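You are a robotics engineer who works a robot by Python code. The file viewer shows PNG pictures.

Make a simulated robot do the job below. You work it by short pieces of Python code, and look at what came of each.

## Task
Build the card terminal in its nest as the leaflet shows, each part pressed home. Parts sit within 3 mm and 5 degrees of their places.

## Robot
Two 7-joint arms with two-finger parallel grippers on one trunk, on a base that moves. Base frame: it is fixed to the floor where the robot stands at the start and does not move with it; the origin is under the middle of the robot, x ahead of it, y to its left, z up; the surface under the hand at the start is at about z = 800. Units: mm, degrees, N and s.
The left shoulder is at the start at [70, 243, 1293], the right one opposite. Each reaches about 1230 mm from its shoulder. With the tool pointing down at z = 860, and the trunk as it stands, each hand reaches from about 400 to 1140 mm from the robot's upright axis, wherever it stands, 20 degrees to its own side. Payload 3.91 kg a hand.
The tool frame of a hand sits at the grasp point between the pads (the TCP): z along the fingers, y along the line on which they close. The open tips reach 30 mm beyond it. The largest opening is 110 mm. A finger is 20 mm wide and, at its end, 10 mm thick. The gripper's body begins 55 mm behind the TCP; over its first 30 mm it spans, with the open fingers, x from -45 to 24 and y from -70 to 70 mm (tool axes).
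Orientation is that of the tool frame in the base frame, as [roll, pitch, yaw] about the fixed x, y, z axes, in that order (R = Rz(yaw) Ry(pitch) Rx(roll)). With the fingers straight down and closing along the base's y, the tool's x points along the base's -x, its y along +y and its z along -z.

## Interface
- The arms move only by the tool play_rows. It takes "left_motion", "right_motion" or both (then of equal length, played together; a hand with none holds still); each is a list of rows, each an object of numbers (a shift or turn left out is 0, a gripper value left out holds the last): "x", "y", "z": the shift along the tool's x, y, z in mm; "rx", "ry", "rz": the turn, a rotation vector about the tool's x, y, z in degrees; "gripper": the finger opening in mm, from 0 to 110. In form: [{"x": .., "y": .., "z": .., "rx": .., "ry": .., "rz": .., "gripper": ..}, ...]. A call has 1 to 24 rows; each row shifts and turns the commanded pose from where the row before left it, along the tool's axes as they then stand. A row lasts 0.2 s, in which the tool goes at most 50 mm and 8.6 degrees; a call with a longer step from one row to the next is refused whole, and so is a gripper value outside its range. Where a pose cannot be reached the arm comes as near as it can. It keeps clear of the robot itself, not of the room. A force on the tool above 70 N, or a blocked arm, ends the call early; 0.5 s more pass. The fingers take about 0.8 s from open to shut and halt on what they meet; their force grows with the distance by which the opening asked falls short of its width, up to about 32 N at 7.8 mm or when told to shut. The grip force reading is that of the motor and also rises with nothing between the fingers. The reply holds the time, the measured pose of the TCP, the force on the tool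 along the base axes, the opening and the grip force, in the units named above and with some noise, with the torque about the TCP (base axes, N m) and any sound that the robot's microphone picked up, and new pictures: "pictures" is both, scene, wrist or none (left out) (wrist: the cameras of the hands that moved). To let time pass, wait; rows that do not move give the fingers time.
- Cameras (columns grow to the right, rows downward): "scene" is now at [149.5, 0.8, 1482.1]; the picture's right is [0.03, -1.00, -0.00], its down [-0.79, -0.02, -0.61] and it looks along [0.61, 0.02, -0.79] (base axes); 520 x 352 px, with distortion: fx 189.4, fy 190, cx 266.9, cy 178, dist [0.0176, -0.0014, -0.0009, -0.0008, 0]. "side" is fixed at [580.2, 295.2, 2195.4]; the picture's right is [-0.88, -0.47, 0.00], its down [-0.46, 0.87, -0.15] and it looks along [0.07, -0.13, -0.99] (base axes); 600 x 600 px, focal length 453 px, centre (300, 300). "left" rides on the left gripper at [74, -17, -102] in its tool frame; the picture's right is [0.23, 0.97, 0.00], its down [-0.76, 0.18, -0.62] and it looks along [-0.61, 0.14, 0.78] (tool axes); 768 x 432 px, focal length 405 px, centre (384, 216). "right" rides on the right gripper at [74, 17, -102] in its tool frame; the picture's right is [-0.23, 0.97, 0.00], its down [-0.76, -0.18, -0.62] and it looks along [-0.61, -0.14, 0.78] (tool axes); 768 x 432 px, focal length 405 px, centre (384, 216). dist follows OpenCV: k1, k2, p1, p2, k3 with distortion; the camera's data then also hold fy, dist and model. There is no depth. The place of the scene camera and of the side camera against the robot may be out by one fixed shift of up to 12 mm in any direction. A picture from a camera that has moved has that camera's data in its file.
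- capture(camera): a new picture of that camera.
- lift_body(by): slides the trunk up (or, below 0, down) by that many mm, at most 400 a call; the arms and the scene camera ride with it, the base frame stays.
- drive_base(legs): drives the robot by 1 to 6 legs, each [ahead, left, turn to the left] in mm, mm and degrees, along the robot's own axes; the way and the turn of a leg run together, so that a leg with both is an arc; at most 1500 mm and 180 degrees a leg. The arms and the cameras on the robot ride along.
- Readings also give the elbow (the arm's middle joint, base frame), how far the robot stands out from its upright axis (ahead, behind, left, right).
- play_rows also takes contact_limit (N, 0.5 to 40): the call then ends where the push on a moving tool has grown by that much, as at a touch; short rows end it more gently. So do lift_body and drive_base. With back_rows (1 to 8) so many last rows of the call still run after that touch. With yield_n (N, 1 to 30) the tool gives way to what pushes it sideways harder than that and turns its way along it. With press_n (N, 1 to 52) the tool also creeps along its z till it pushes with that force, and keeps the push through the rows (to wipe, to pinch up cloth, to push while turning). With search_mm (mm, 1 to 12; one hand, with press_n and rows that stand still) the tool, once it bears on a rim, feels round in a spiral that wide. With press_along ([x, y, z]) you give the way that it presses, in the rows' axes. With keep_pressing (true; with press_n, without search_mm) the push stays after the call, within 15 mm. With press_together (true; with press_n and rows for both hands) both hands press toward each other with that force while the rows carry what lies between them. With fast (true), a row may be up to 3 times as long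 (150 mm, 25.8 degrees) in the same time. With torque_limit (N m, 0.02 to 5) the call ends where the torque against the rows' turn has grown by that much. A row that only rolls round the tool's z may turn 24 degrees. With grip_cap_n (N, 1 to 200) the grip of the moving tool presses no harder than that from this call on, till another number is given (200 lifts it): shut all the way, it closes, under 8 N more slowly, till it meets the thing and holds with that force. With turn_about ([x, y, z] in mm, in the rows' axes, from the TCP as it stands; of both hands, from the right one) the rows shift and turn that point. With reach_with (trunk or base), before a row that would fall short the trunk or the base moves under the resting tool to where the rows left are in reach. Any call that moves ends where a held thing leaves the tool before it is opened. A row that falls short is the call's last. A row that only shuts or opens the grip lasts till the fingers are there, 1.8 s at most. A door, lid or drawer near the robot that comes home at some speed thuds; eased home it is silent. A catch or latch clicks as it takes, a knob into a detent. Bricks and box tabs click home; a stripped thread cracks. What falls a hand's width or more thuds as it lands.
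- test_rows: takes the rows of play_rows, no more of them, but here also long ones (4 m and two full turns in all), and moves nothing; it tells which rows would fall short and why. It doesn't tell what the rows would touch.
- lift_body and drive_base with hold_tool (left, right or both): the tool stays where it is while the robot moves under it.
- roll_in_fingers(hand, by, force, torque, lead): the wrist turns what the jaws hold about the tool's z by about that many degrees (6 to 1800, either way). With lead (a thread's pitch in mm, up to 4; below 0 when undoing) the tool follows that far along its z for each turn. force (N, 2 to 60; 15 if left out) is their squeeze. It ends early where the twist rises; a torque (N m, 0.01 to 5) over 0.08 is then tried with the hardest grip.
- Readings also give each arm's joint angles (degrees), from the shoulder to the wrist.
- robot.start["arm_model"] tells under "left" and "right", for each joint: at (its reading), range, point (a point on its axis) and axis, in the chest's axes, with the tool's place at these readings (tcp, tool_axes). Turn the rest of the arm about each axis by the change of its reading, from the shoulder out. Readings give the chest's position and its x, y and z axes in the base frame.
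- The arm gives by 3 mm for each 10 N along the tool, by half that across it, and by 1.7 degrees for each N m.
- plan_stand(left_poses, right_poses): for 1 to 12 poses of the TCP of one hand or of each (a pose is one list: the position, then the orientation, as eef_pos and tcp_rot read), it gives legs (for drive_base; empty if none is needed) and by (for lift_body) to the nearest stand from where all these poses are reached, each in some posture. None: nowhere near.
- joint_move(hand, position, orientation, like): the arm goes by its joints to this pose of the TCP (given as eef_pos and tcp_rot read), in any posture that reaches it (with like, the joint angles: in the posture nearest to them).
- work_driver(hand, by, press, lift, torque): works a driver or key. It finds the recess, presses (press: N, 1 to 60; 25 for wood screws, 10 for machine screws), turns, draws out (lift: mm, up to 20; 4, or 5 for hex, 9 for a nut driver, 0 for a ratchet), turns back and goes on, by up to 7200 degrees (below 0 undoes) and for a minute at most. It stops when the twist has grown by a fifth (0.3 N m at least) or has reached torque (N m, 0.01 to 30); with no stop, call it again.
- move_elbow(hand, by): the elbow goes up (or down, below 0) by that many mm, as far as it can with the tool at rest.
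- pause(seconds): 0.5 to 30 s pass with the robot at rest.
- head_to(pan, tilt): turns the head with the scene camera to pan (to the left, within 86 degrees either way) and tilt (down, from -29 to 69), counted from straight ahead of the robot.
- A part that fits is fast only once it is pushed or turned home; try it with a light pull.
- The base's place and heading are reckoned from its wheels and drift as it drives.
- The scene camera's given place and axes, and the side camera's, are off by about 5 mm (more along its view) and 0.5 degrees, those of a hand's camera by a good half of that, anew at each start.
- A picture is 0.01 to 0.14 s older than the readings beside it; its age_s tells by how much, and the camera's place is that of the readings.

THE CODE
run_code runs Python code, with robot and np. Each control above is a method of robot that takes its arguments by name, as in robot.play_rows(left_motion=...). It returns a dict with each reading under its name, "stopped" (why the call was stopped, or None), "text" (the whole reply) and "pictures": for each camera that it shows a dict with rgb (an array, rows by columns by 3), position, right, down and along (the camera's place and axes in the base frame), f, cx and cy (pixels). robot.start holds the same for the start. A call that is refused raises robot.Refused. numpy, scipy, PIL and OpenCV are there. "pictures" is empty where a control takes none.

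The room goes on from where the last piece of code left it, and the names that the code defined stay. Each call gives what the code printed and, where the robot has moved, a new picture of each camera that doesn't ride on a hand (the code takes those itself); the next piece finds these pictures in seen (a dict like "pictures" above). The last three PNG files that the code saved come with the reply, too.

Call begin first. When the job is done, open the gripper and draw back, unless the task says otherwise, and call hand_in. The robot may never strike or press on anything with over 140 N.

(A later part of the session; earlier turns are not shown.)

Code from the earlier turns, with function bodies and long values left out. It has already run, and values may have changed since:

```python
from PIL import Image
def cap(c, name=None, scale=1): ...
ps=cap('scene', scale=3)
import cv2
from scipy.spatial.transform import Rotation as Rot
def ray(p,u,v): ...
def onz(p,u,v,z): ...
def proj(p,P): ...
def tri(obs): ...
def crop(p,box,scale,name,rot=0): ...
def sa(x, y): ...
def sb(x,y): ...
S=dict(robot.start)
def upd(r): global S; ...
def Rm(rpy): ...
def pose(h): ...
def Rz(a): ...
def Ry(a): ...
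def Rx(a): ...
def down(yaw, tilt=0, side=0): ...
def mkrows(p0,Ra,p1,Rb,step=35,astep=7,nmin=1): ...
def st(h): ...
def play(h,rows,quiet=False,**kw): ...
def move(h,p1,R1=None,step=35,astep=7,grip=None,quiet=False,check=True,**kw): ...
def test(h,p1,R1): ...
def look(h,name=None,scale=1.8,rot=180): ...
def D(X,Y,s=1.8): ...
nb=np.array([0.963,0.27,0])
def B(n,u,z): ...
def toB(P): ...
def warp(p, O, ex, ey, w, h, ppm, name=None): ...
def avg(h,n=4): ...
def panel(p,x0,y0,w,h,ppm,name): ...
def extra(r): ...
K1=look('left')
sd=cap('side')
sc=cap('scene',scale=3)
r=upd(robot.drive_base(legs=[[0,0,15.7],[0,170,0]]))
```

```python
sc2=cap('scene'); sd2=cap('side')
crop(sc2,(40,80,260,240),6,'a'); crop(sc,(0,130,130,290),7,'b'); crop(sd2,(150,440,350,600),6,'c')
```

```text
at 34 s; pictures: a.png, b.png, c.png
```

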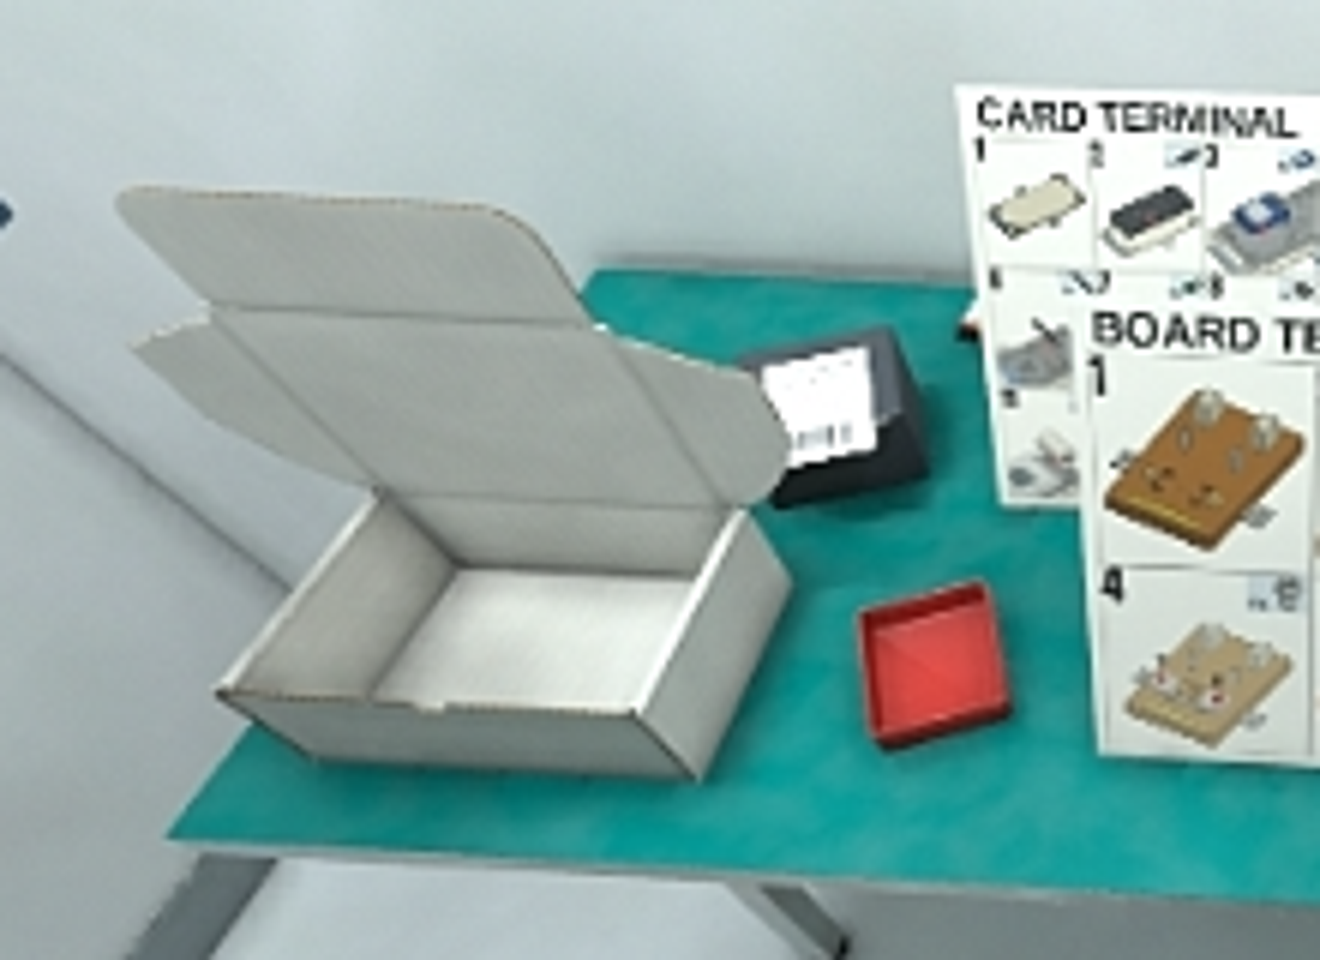

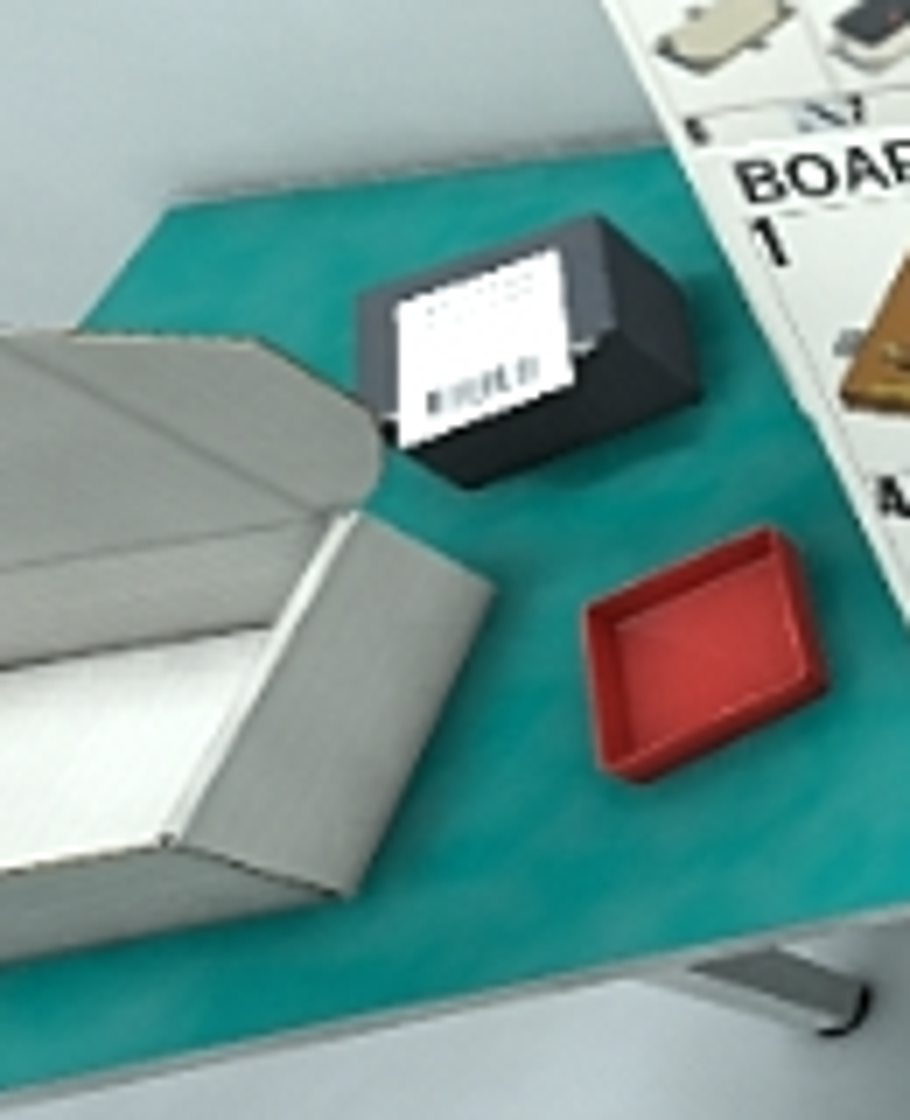

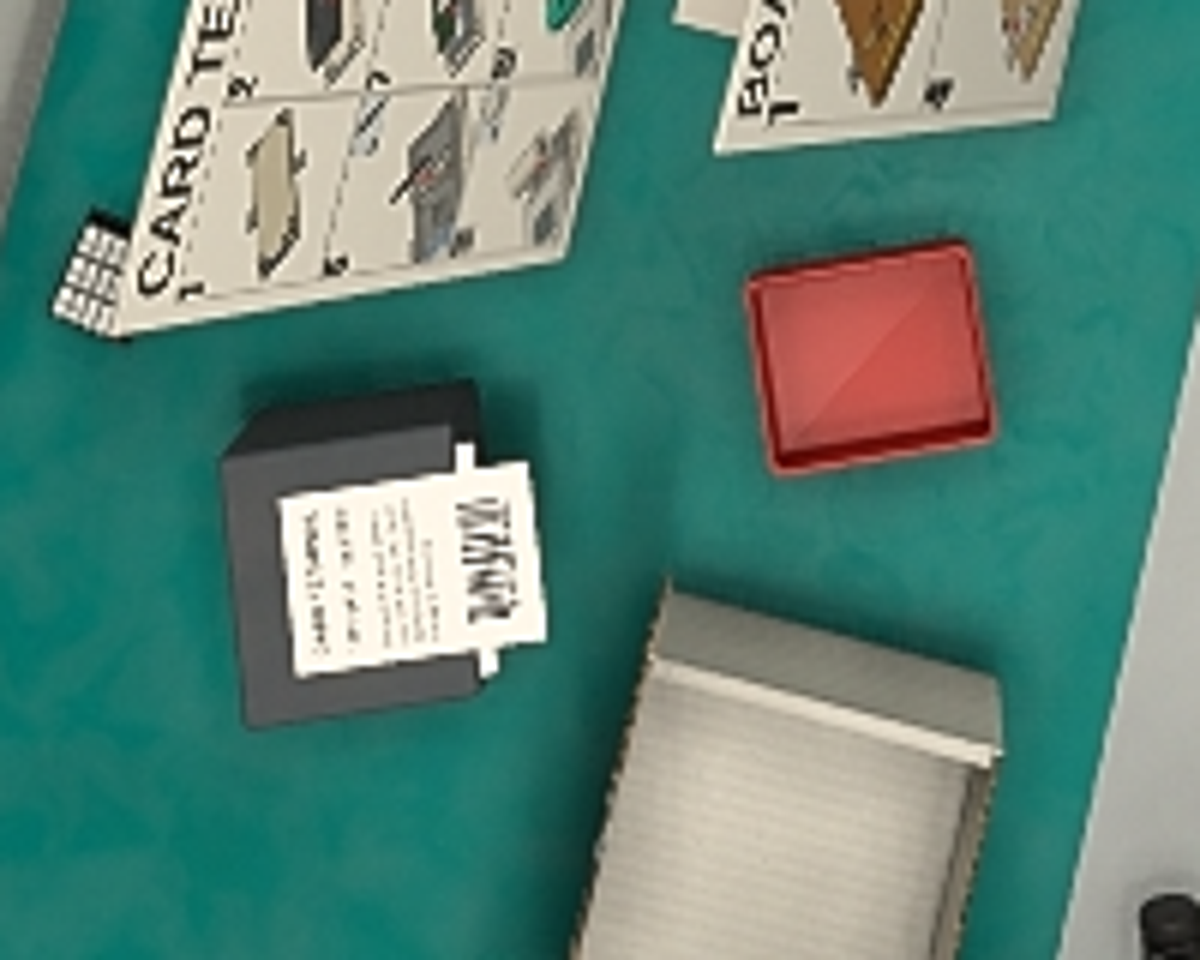

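```python
def a_(x,y): return (40+x/6-.5,80+y/6-.5)
def b_(x,y): return (x/7-.5,130+y/7-.5)
def c_(x,y): return (150+x/6-.5,440+y/6-.5)
bb=toB(onz(sc2,*a_(792,580),800)); print('box back right bottom',bb)
def onn(p,u,v,n):
    o,d=ray(p,u,v); return toB(o+d*(n-o@nb)/(d@nb))
for nme,xy in dict(rim=(740,507),lidR=(603,328),flapTop=(495,207),flapTopL=(125,188),ear=(752,375),ear2=(790,440)).items():
    print(nme,onn(sc2,*a_(*xy),bb[0]))
print('labelprinter',toB(tri([(sc2,*a_(890,326)),(sc,*b_(597,213)),(sd2,*c_(222,460))])[0]),toB(tri([(sc2,*a_(915,400)),(sc,*b_(612,328)),(sd2,*c_(450,425))])[0]))
print('leaf TL',toB(tri([(sc2,*a_(954,87)),(sd2,*c_(110,338))])[0]))
print(toB(S['left_eef_pos']),toB(S['left_elbow']))
```

```text
box back right bottom [ 667.39 -618.37  800.  ]
rim [ 667.39 -621.93  881.92]
lidR [ 667.39 -634.07 1037.94]
flapTop [ 667.39 -648.34 1117.8 ]
flapTopL [ 667.39 -836.07 1123.38]
ear [ 667.39 -561.59 1004.  ]
ear2 [ 667.39 -560.55  948.73]
labelprinter [ 859.83 -574.33  884.2 ] [ 761.22 -532.27  891.65]
leaf TL [ 880.11 -476.6  1073.12]
[ 543.9  -840.71 1199.9 ] [  57.33 -955.42 1307.  ]
at 34 s; pictures: none, as the robot has not moved
```

```python
move('left',B(600,-700,1260),down(15,0))
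move('left',B(880,-560,1230),down(10,-5))
K2=look('left')
print(toB(S['left_elbow']), S['left_joint angles'])
```

```text
left t 35.5 pos [391.2, 833.0, 1260.7] rot [179.9, -0.1, -165.2] F [-0.8, 0.7, -0.3] M [0.02, 0.01, 0.05] w 110.0 gf 0.0 stop None
left t 37.8 pos [699.0, 779.0, 1230.4] rot [-179.9, -5.2, -169.7] F [-1.1, -0.4, 0.6] M [0.0, 0.01, -0.03] w 110.0 gf 0.1 stop None
[ 456.53 -794.37 1320.2 ] [91.6, 48.8, -78.5, 81.3, 91.4, -106.8, 28.0]
at 38 s; pictures: scene, side, left.png
```

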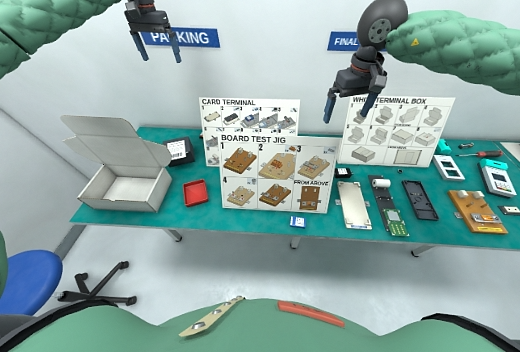

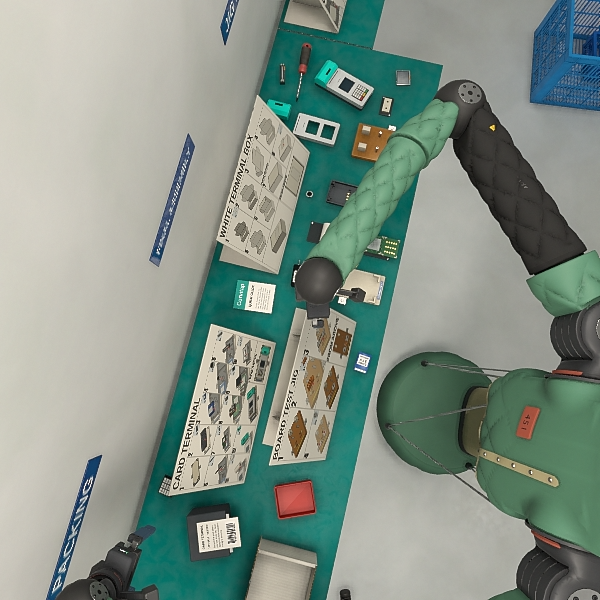

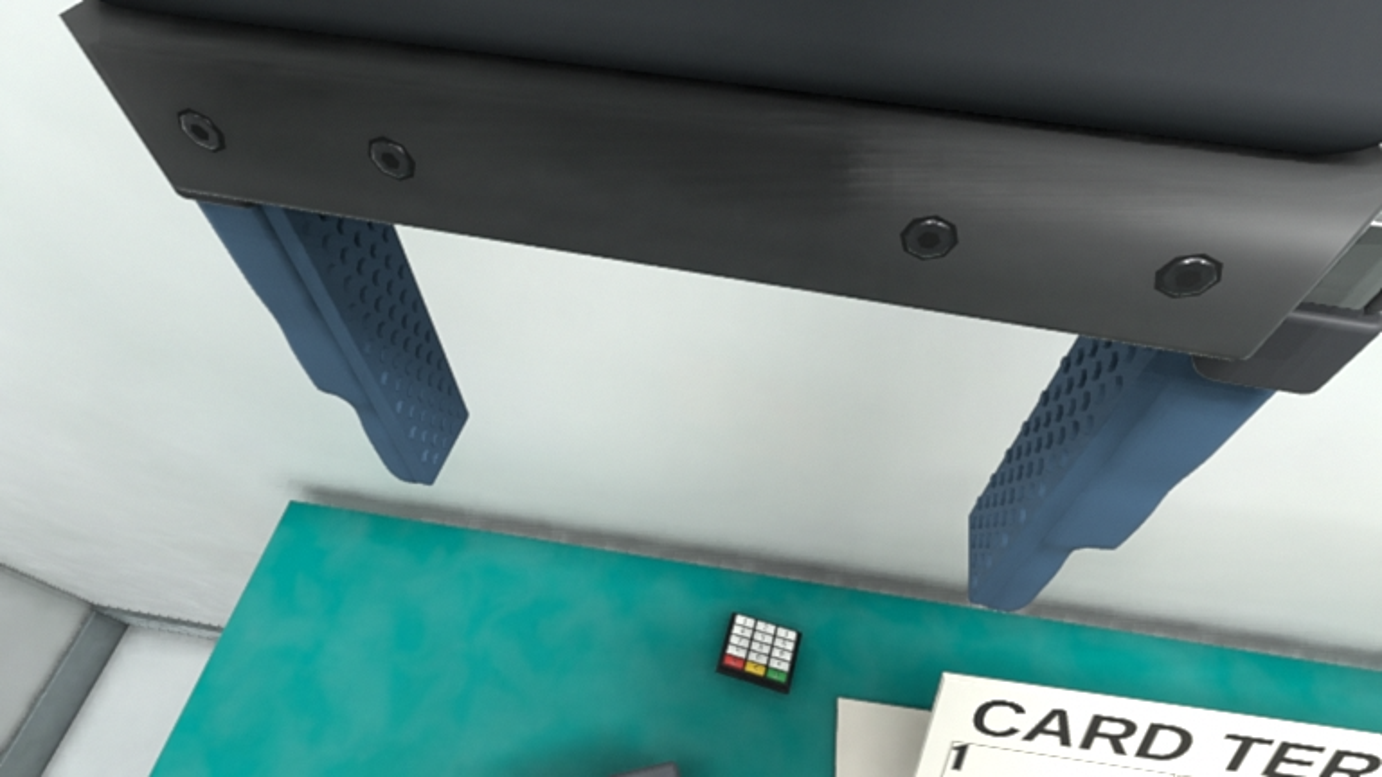

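```python
def armpts(h):
    p,R=pose(h); w=p-R[:,2]*190; e=np.array(S[h+'_elbow'])
    return w,e
def quad(a,b,c,d,n=25):
    s,t=np.meshgrid(np.linspace(0,1,n),np.linspace(0,1,n)); s=s.reshape(-1,1);t=t.reshape(-1,1)
    return (1-s)*(1-t)*a+s*(1-t)*b+s*t*c+(1-s)*t*d
OB={'lid':quad(B(667,-630,880),B(667,-850,880),B(667,-850,1125),B(667,-640,1125)),
    'ear':quad(B(667,-560,880),B(667,-640,880),B(667,-640,1040),B(667,-560,1005)),
    'ctl':quad(B(735,-473,800),B(735,-50,800),B(884,-50,1066),B(884,-473,1066),60),
    'btj':quad(B(495,-368,800),B(495,55,800),B(651,55,1066),B(651,-368,1066),60),
    'wtb':quad(B(760,148,800),B(760,572,800),B(905,572,1066),B(905,148,1066),60)}
def segd(P,a,b):
    t=np.clip((P-a)@(b-a)/((b-a)@(b-a)),0,1); return np.linalg.norm(P-a-t[:,None]*(b-a),axis=1).min()
def clear(h):
    w,e=armpts(h); p,R=pose(h)
    print('tcp',toB(p),'wrist',toB(w),'elbow',toB(e),'forearm axis dist',{k:int(segd(v,w,e)) for k,v in OB.items()})
move('left',B(920,-590,1100),down(10,0)); clear('left')
r=upd(robot.move_elbow(hand='left',by=120)); extra(r); st('left'); clear('left')
K3=look('left'); print(S['left_joint angles'])
```

```text
left t 39.7 pos [726.3, 815.7, 1103.9] rot [179.8, 0.4, -170.1] F [0.0, 0.2, -0.4] M [-0.01, 0.0, 0.02] w 110.0 gf 0.1 stop None
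tcp [ 919.67 -589.42 1103.9 ] wrist [ 918.28 -588.89 1293.89] elbow [ 449.84 -796.45 1264.4 ] forearm axis dist {'lid': 152, 'ear': 245, 'ctl': 257, 'btj': 379, 'wtb': 771}
left t 41.5 pos [726.4, 815.9, 1104.1] rot [179.8, 0.4, -170.1] F [-0.6, -0.1, 0.9] M [0.0, -0.02, 0.01] w 110.0 gf 0.1 stop None
tcp [ 919.82 -589.58 1104.1 ] wrist [ 918.43 -589.06 1294.09] elbow [ 449.76 -786.5  1382.5 ] forearm axis dist {'lid': 212, 'ear': 297, 'ctl': 258, 'btj': 397, 'wtb': 771}
[106.8, 47.4, -115.4, 78.5, 103.2, -79.1, 21.9]
at 41 s; pictures: scene, side, left.png
```

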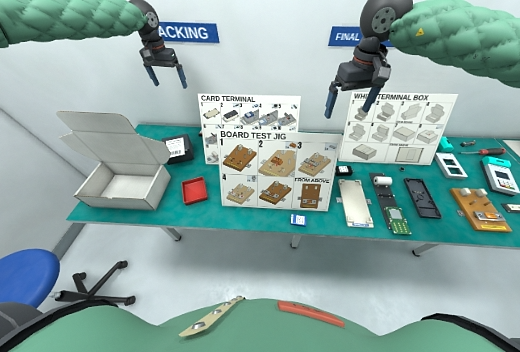

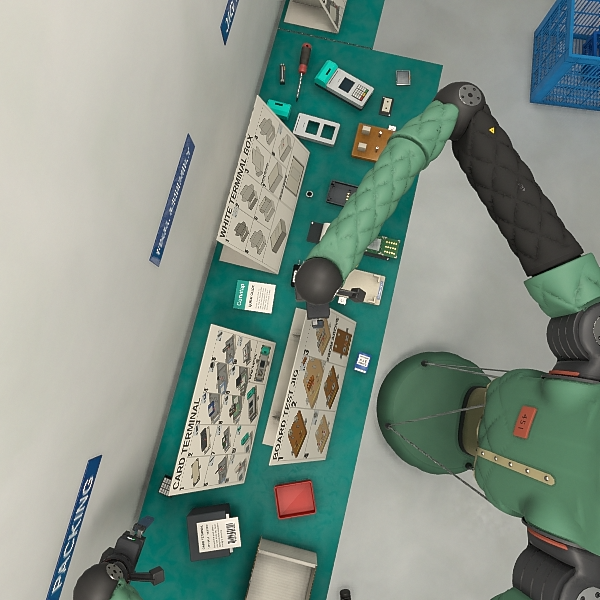

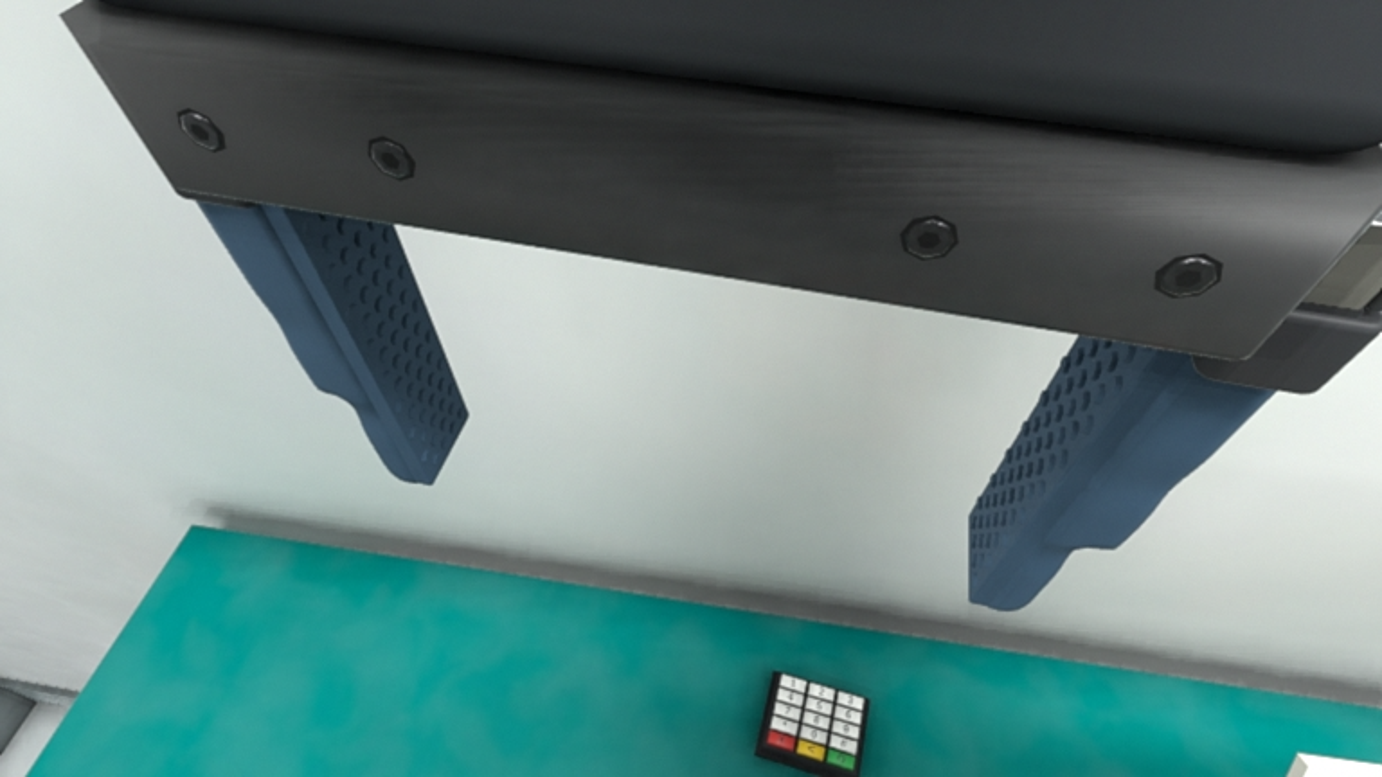

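```python
move('left',B(925,-580,1020),down(10,0),step=20,grip=75); clear('left')
K4=look('left','a')
move('left',B(930,-565,940),down(10,0),step=20); clear('left')
K5=look('left','b'); print(S['left_joint angles'])
```

```text
left t 42.9 pos [731.4, 807.5, 1016.6] rot [-179.5, 0.2, -170.3] F [0.0, 0.1, 0.1] M [-0.02, 0.0, 0.0] w 74.7 gf 0.0 stop None
tcp [ 922.36 -580.14 1016.6 ] wrist [ 921.88 -581.86 1206.59] elbow [ 467.47 -776.34 1347.3 ] forearm axis dist {'lid': 153, 'ear': 235, 'ctl': 181, 'btj': 352, 'wtb': 743}
left t 44.2 pos [742.5, 796.0, 938.0] rot [179.5, -0.3, -169.9] F [-0.5, 0.4, 0.1] M [-0.01, 0.02, 0.0] w 74.7 gf 0.1 stop None
tcp [ 929.95 -566.07  938.  ] wrist [ 930.78 -564.33 1127.99] elbow [ 490.62 -754.06 1313.9 ] forearm axis dist {'lid': 105, 'ear': 183, 'ctl': 119, 'btj': 315, 'wtb': 715}
[96.3, 42.8, -118.3, 74.3, 100.9, -68.3, 23.2]
at 44 s; pictures: scene, side, a.png, b.png
```

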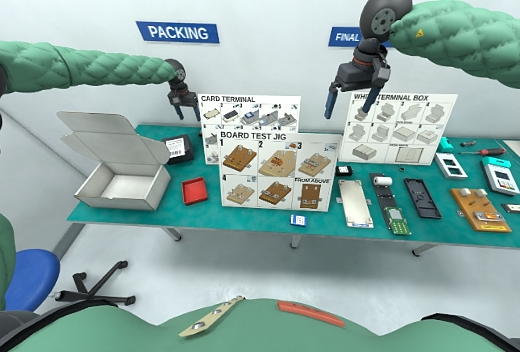

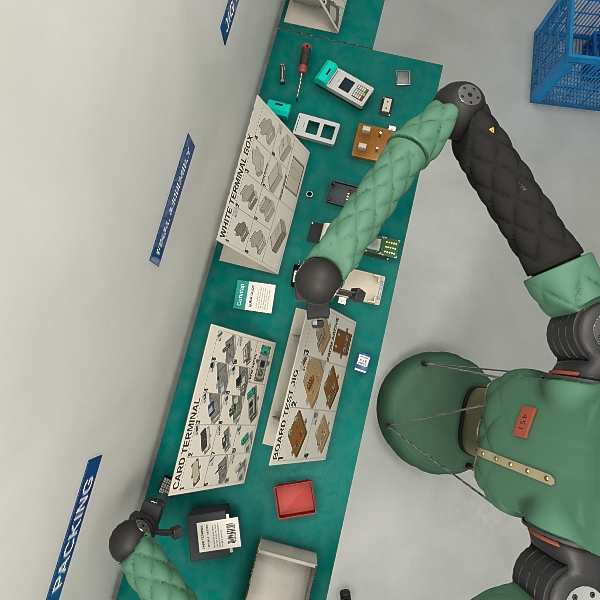

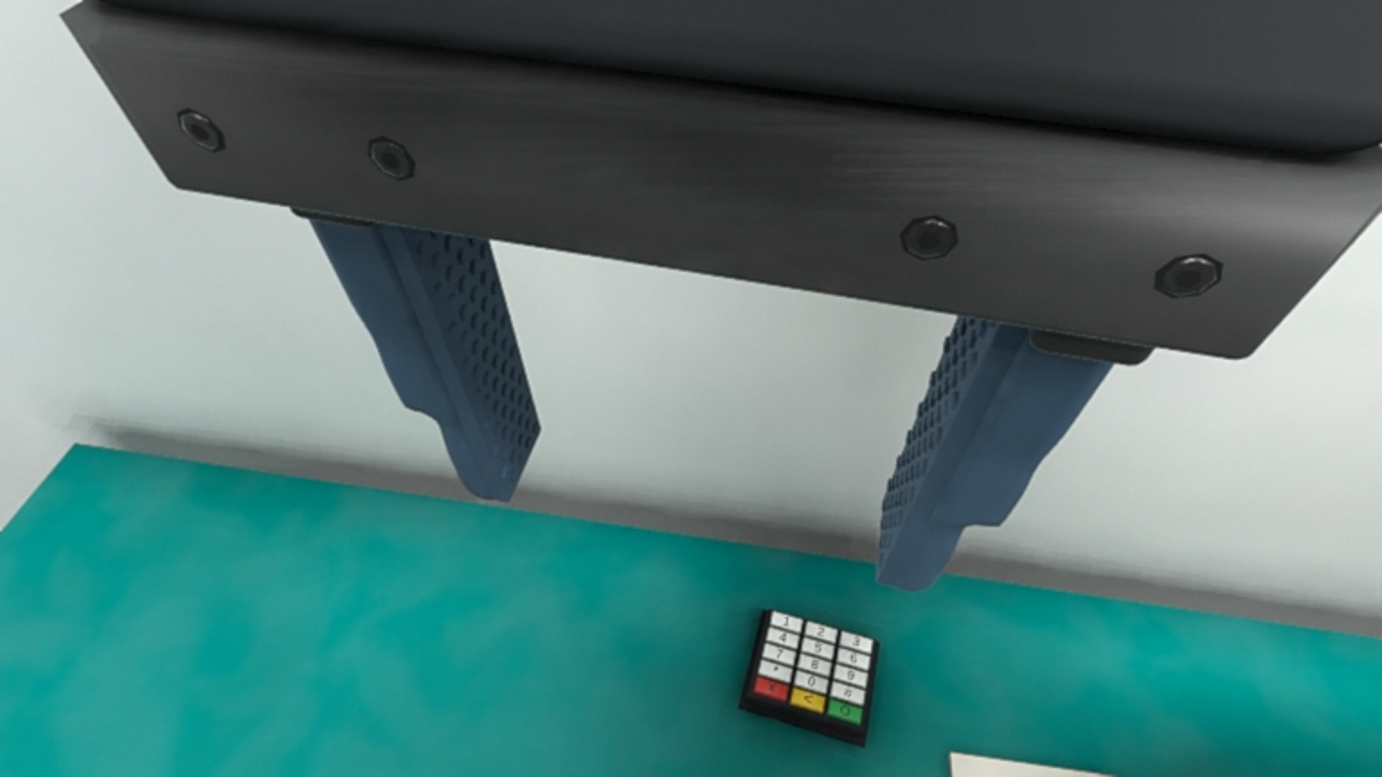

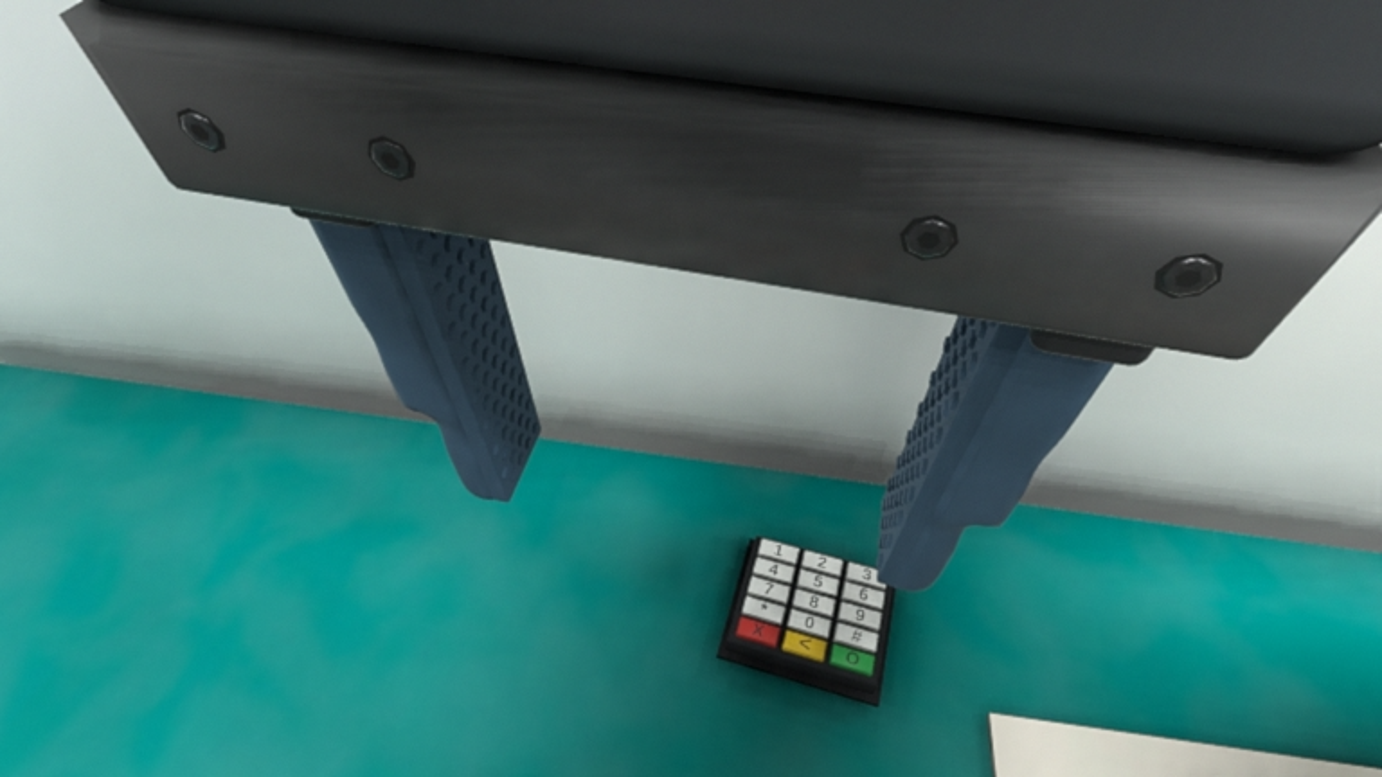

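```python
for n,obs in dict(k1=[(K4,773,612),(K5,763,539),(K3,781,674)],red=[(K4,754,692),(K5,736,637),(K3,766,744)],grn=[(K4,860,726),(K5,871,678),(K3,852,771)],BL=[(K4,738,707),(K5,717,657),(K3,755,755)],BR=[(K4,865,746),(K5,878,707),(K2,789,694)],plate=[(K4,950,753),(K5,989,713),(K2,837,698)]).items():
    X,e=tri([(p,*D(x,y)) for p,x,y in obs]); print(n,toB(X),np.round(e,2))
print(toB(onz(K5,*D(600,447),800)),toB(onz(K5,*D(1200,529),800)))
print('tips',[ (lambda o,d:(pose('left')[1].T@(o-pose('left')[0]),pose('left')[1].T@d))(*ray(K5,*D(*xy))) for xy in [(510,501),(541,430),(877,580)]])
r=upd(robot.move_elbow(hand='left',by=70)); extra(r); st('left'); clear('left')
```

```text
k1 [ 970.69 -549.33  817.34] [0.44 0.22 0.46]
red [ 935.52 -555.19  821.  ] [0.17 0.18 0.29]
grn [ 929.56 -513.71  817.51] [0.25 0.8  0.75]
BL [ 931.35 -560.27  813.67] [0.57 0.32 0.84]
BR [ 930.18 -505.76  785.93] [0.06 1.12 1.1 ]
plate [ 930.01 -473.2   795.11] [0.32 1.19 0.94]
[1011.31 -616.02  800.  ] [1004.21 -392.39  800.  ]
tips [(array([  72.95,  -16.17, -102.66]), array([-0.42,  0.34,  0.84])), (array([  72.95,  -16.17, -102.66]), array([-0.51,  0.33,  0.8 ])), (array([  72.95,  -16.17, -102.66]), array([-0.44, -0.14,  0.89]))]
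left t 45.5 pos [743.0, 796.2, 938.5] rot [179.5, -0.2, -169.9] F [0.3, 0.5, -1.0] M [0.0, 0.0, -0.03] w 74.7 gf 0.0 stop None
tcp [ 930.48 -566.13  938.5 ] wrist [ 930.98 -564.42 1128.49] elbow [ 510.04 -711.43 1388.3 ] forearm axis dist {'lid': 141, 'ear': 214, 'ctl': 120, 'btj': 317, 'wtb': 715}
at 45 s; pictures: scene, side
```

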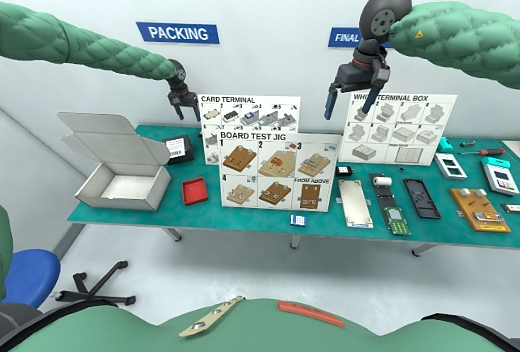

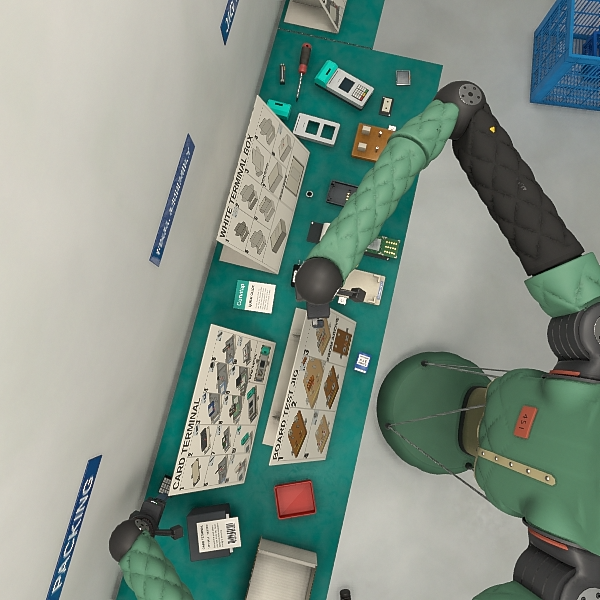

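```python
def look(h,name=None,scale=1.8,rot=180,settle=0.5):
    if settle: upd(robot.pause(seconds=settle))
    r=upd(robot.capture(camera=h)); p=r['pictures'][h]
    p['tp'],p['tR']=pose(h); p['w']=S[h+'_grip_width']
    if name!='-':
        im=Image.fromarray(p['rgb']).resize((int(768*scale),int(432*scale)),Image.BICUBIC)
        if rot: im=im.rotate(rot,expand=True)
        im.save((name or h)+'.png')
    return p
print(robot.capture(camera='left').keys())
print(toB(onz(K5,*D(813,602),814)),toB(onz(K5,*D(717,657),800)),toB(onz(K5,*D(878,707),800)))
move('left',B(940,-560,880),down(10,0),step=15); clear('left')
move('left',B(942,-534,880),down(10,0),step=10,contact_limit=5); clear('left')
K6=look('left'); st('left')
print(K6['tR'].T@(K6['position']-K6['tp']))
```

```text
dict_keys(['stopped', 'text', 'taken', 'pictures'])
[ 952.42 -531.86  814.  ] [ 935.61 -560.75  800.  ] [ 926.91 -509.22  800.  ]
left t 46.7 pos [754.9, 792.6, 882.8] rot [-180.0, -0.1, -169.9] F [0.1, 0.1, -0.6] M [0.0, 0.02, 0.03] w 74.7 gf 0.1 stop None
tcp [ 940.97 -559.45  882.8 ] wrist [ 941.3  -559.42 1072.8 ] elbow [ 513.62 -726.43 1303.2 ] forearm axis dist {'lid': 84, 'ear': 158, 'ctl': 102, 'btj': 299, 'wtb': 708}
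left t 48.2 pos [761.2, 769.3, 880.7] rot [-180.0, -0.1, -169.9] F [0.3, -0.5, -0.2] M [0.0, -0.02, 0.0] w 74.7 gf 0.1 stop None
tcp [ 940.75 -535.31  880.7 ] wrist [ 941.08 -535.28 1070.7 ] elbow [ 520.   -716.95 1299.6 ] forearm axis dist {'lid': 83, 'ear': 158, 'ctl': 81, 'btj': 284, 'wtb': 684}
left t 48.7 pos [761.6, 769.1, 881.0] rot [-180.0, -0.1, -169.9] F [-0.1, -0.5, 0.1] M [-0.01, -0.03, 0.01] w 74.7 gf 0.0 stop None
[  71.98  -18.19 -101.57]
at 49 s; pictures: scene, side, left.png
```

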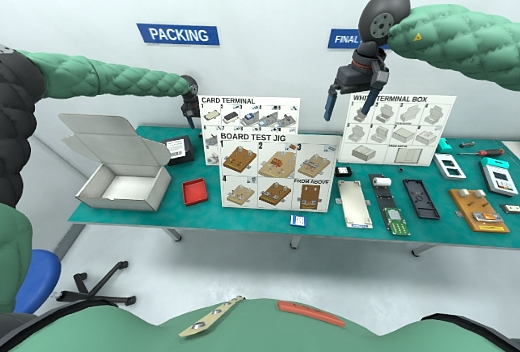

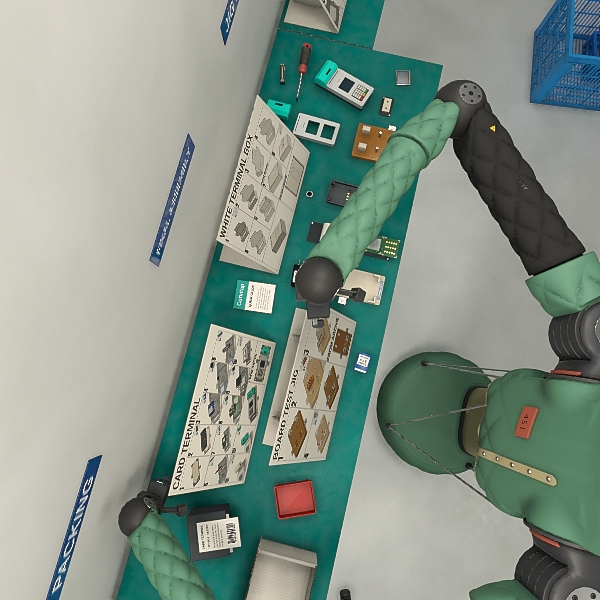

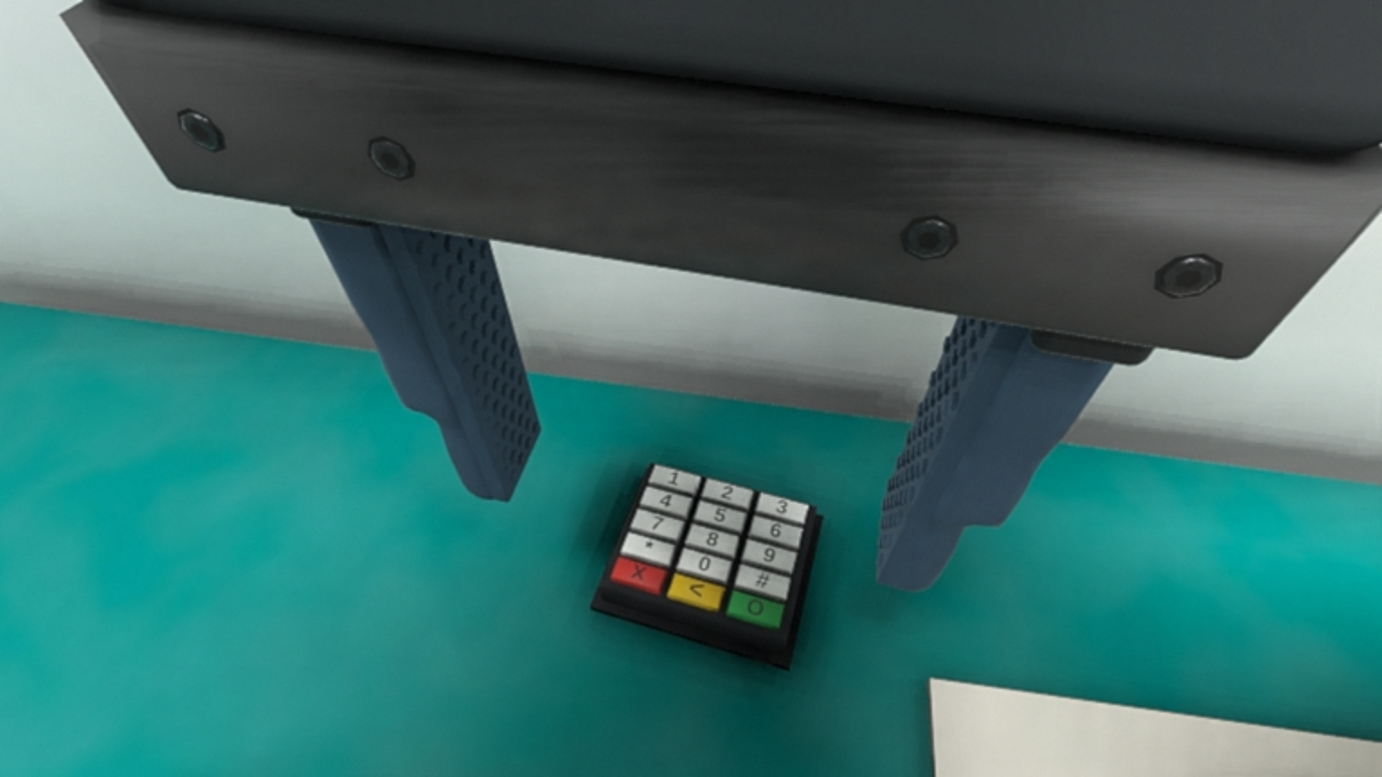

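```python
for i in range(4):
    q=look('left','-'); print(q['tp'],S['left_tcp_rot'],q['position'],q['tR'].T@(q['position']-q['tp']),(q['tR'].T@q['along']).round(4).tolist())
r=upd(robot.move_elbow(hand='left',by=60)); extra(r); st('left'); clear('left')
for i in range(2):
    q=look('left','-'); print(q['tp'],S['left_tcp_rot'],q['position'],q['tR'].T@(q['position']-q['tp']),(q['tR'].T@q['along']).round(4).tolist())
for z in (800,803): print(z,toB(onz(K6,*D(590,608),z)),toB(onz(K6,*D(789,669),z)),toB(onz(K6,*D(822,514),z+2)),toB(onz(K6,*D(712,540),z+14)))
print(toB(tri([(K6,*D(712,540)),(K5,*D(813,602)),(K4,*D(814,664))])[0]))
```

```text
[761.6 769.2 881. ] [-180.0, -0.1, -169.9] [694.1 738.6 982.7] [  72.    -18.29 -101.57] [-0.6042, 0.1429, 0.7839]
[761.6 769.2 881.1] [-180.0, -0.1, -169.9] [694.1 738.7 982.7] [  71.98  -18.19 -101.47] [-0.6042, 0.143, 0.7839]
[761.5 769.2 881.1] [-180.0, -0.1, -169.9] [694.1 738.7 982.7] [  71.88  -18.21 -101.47] [-0.6042, 0.143, 0.7839]
[761.5 769.2 881. ] [-180.0, -0.1, -169.9] [694.1 738.7 982.7] [  71.88  -18.21 -101.57] [-0.6042, 0.143, 0.7839]
left t 52.1 pos [760.3, 768.4, 880.4] rot [-180.0, 0.0, -169.9] F [-0.6, -0.3, -0.5] M [0.0, -0.02, 0.0] w 74.7 gf 0.2 stop None
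tcp [ 939.64 -534.69  880.4 ] wrist [ 939.64 -534.69 1070.4 ] elbow [ 543.47 -667.68 1367.3 ] forearm axis dist {'lid': 125, 'ear': 194, 'ctl': 79, 'btj': 282, 'wtb': 683}
[760.8 768.  880. ] [-180.0, -0.1, -169.9] [694.1 738.3 982.9] [  71.05  -17.54 -102.78] [-0.6044, 0.1431, 0.7837]
[760.8 768.2 879.9] [-180.0, -0.1, -169.9] [694.1 738.5 982.7] [  71.05  -17.54 -102.68] [-0.6043, 0.1431, 0.7838]
800 [ 935.65 -559.31  800.  ] [ 927.12 -507.72  800.  ] [ 969.81 -500.96  802.  ] [ 951.91 -529.88  814.  ]
803 [ 934.54 -558.73  803.  ] [ 926.14 -507.99  803.  ] [ 968.11 -501.35  805.  ] [ 950.42 -529.77  817.  ]
[ 954.59 -530.61  807.95]
at 53 s; pictures: scene, side
```

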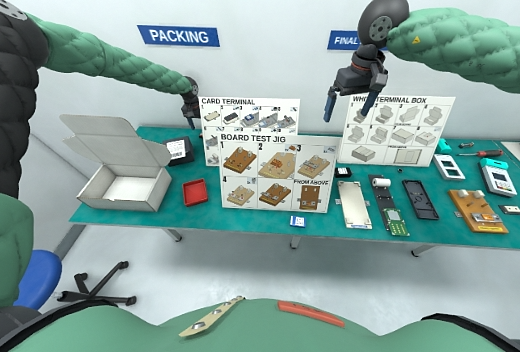

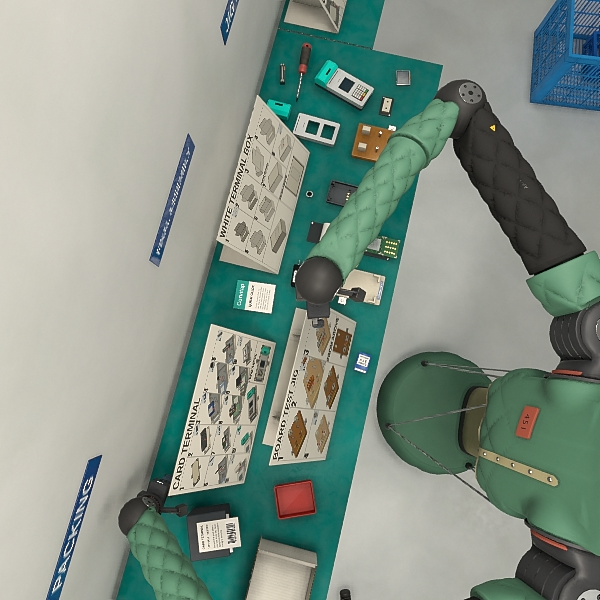

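```python
def gray(p): return cv2.cvtColor(p['rgb'],cv2.COLOR_RGB2GRAY)
pt=np.array([D(712,540),D(930,680),D(640,573),D(782,507)],np.float32).reshape(-1,1,2)
n2,s_,e_=cv2.calcOpticalFlowPyrLK(gray(K6),gray(q),pt,None,winSize=(21,21))
print((n2-pt).reshape(-1,2))
P=np.array([onz(K6,*x[0],z) for x,z in zip(pt,(814,803,814,814))])
print('cam-based',proj(q,P)-proj(K6,P))
q2=dict(q); q2['position']=K6['position']+(q['tp']-K6['tp'])
print('tcp-based',proj(q2,P)-proj(K6,P))
```

```text
[[ 0.22 -0.12]
 [ 0.18 -0.18]
 [ 0.06 -0.33]
 [ 0.31 -0.05]]
cam-based [[ 0.19 -0.03]
 [ 0.19 -0.05]
 [ 0.19 -0.02]
 [ 0.18 -0.04]]
tcp-based [[1.09 3.19]
 [1.01 3.26]
 [1.17 3.27]
 [1.01 3.1 ]]
at 53 s; pictures: none, as the robot has not moved
```

```python
CAMT={'left':np.array([74.,-17,-102]),'right':np.array([74.,17,-102])}
def camaxes(s):
    a=np.array([-0.605,0.1422*s,0.7834]); r=np.array([0.227*s,0.9739,0.0])
    a/=np.linalg.norm(a); r-=a*(r@a); r/=np.linalg.norm(r); d=np.cross(a,r)
    return np.stack([r,d,a],1)
CAMR={'left':camaxes(1),'right':camaxes(-1)}
print(CAMR)
def toolfrom(p,h):
    Rc=np.stack([p['right'],p['down'],p['along']],1); U,_,V=np.linalg.svd(Rc); Rc=U@V
    R=Rc@CAMR[h].T
    return np.array(p['position'])-R@CAMT[h],R
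def tpose(h):
    return toolfrom(robot.capture(camera=h)['pictures'][h],h)
p,R=tpose('left'); print(p,pose('left')[0],Rot.from_matrix(R).as_euler('xyz',degrees=True))
def tmove(h,p1,R1=None,step=35,astep=7,grip=None,quiet=False,**kw):
    p0,Ra=tpose(h)
    if R1 is None: R1=Ra
    rows=mkrows(p0,Ra,p1,R1,step,astep)
    if grip is not None:
        for r in rows: r['gripper']=grip
    for i in range(0,len(rows),24):
        r=play(h,rows[i:i+24],quiet=True,**kw)
        if r['stopped']: break
    if not quiet:
        st(h); p,R=tpose(h); print('   true',p,'B',toB(p),'err',p-p1,'rot err',np.degrees(Rot.from_matrix(R@R1.T).as_rotvec()))
    return r
Rk=down(6.5,6)
tip=B(948,-531,800)
tmove('left',tip+[0,0,25]-Rk[:,2]*30,Rk,step=10,contact_limit=6); clear('left')
K7=look('left')
```

```text
{'left': array([[ 0.23, -0.76, -0.61],
       [ 0.97,  0.18,  0.14],
       [-0.  , -0.62,  0.78]]), 'right': array([[-0.23, -0.76, -0.61],
       [ 0.97, -0.18, -0.14],
       [ 0.  , -0.62,  0.78]])}
[763.69 768.26 880.52] [760.8 768.2 879.9] [-179.98   -0.13 -169.79]
left t 55.2 pos [764.3, 768.5, 854.5] rot [179.9, 6.2, -173.7] F [0.2, -0.3, -0.9] M [0.0, -0.03, -0.02] w 74.7 gf 0.1 stop None
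   true [765.9  768.47 853.81] B [ 945.04 -533.24  853.81] err [-0.54  1.51 -1.03] rot err [ 0.08 -0.33 -0.13]
tcp [ 943.52 -533.7   854.5 ] wrist [ 923.21 -536.72 1043.39] elbow [ 529.82 -692.7  1342.2 ] forearm axis dist {'lid': 92, 'ear': 162, 'ctl': 74, 'btj': 272, 'wtb': 685}
at 56 s; pictures: scene, side, left.png
```

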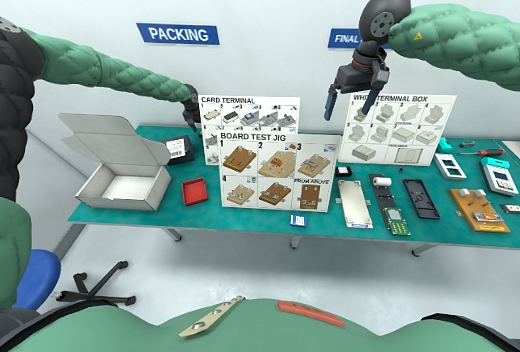

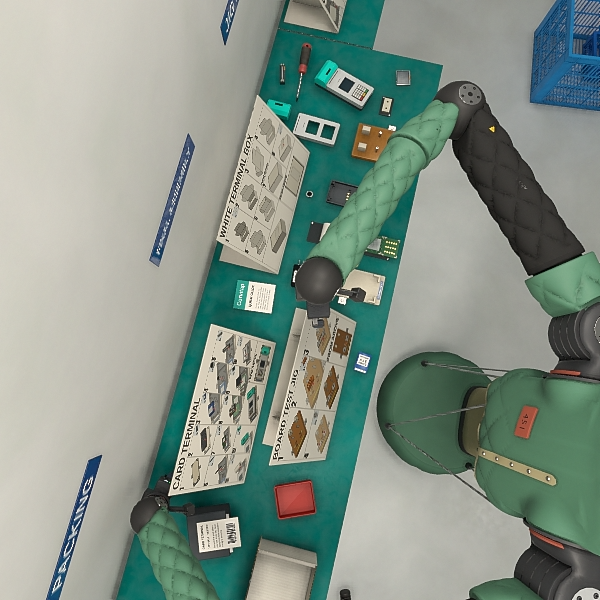

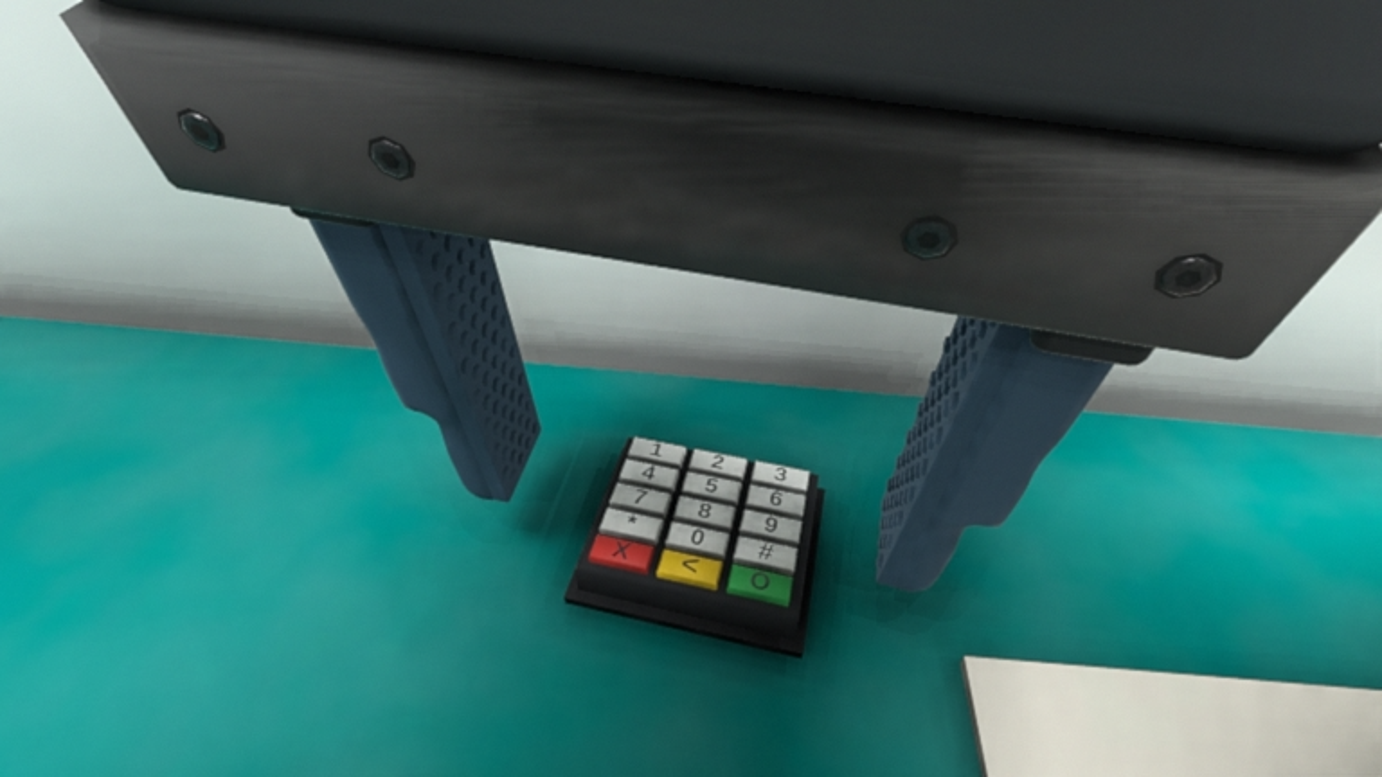

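```python
r=upd(robot.move_elbow(hand='left',by=40)); clear('left')
tmove('left',tip+[0,0,-6]-Rk[:,2]*30,Rk,step=3,contact_limit=3); clear('left')
```

```text
tcp [ 943.72 -533.33  855.  ] wrist [ 923.42 -536.35 1043.89] elbow [ 544.91 -662.81 1366.  ] forearm axis dist {'lid': 111, 'ear': 177, 'ctl': 72, 'btj': 269, 'wtb': 684}
  >> stopped in row 10 (left hand): the force on the tool changed by as much as was asked; the commanded pose now lies on the row's line, as far along as the tool got
left t 59.2 pos [763.9, 766.0, 830.6] rot [180.0, 5.9, -173.5] F [-4.2, -1.1, 4.9] M [-0.25, 0.21, -0.13] w 74.7 gf 0.1 stop stopped in row 10 (left hand): the force on the tool changed by as much as was asked; the commanded pose now lies on the row's line, as far along as the tool got
   true [763.61 766.92 830.81] B [ 942.43 -532.36  830.81] err [-2.82 -0.04  6.97] rot err [ 0.06  0.01 -0.08]
tcp [ 942.46 -531.4   830.6 ] wrist [ 923.17 -534.52 1019.59] elbow [ 532.48 -699.22 1309.2 ] forearm axis dist {'lid': 69, 'ear': 139, 'ctl': 76, 'btj': 267, 'wtb': 683}
at 59 s; pictures: scene, side
```

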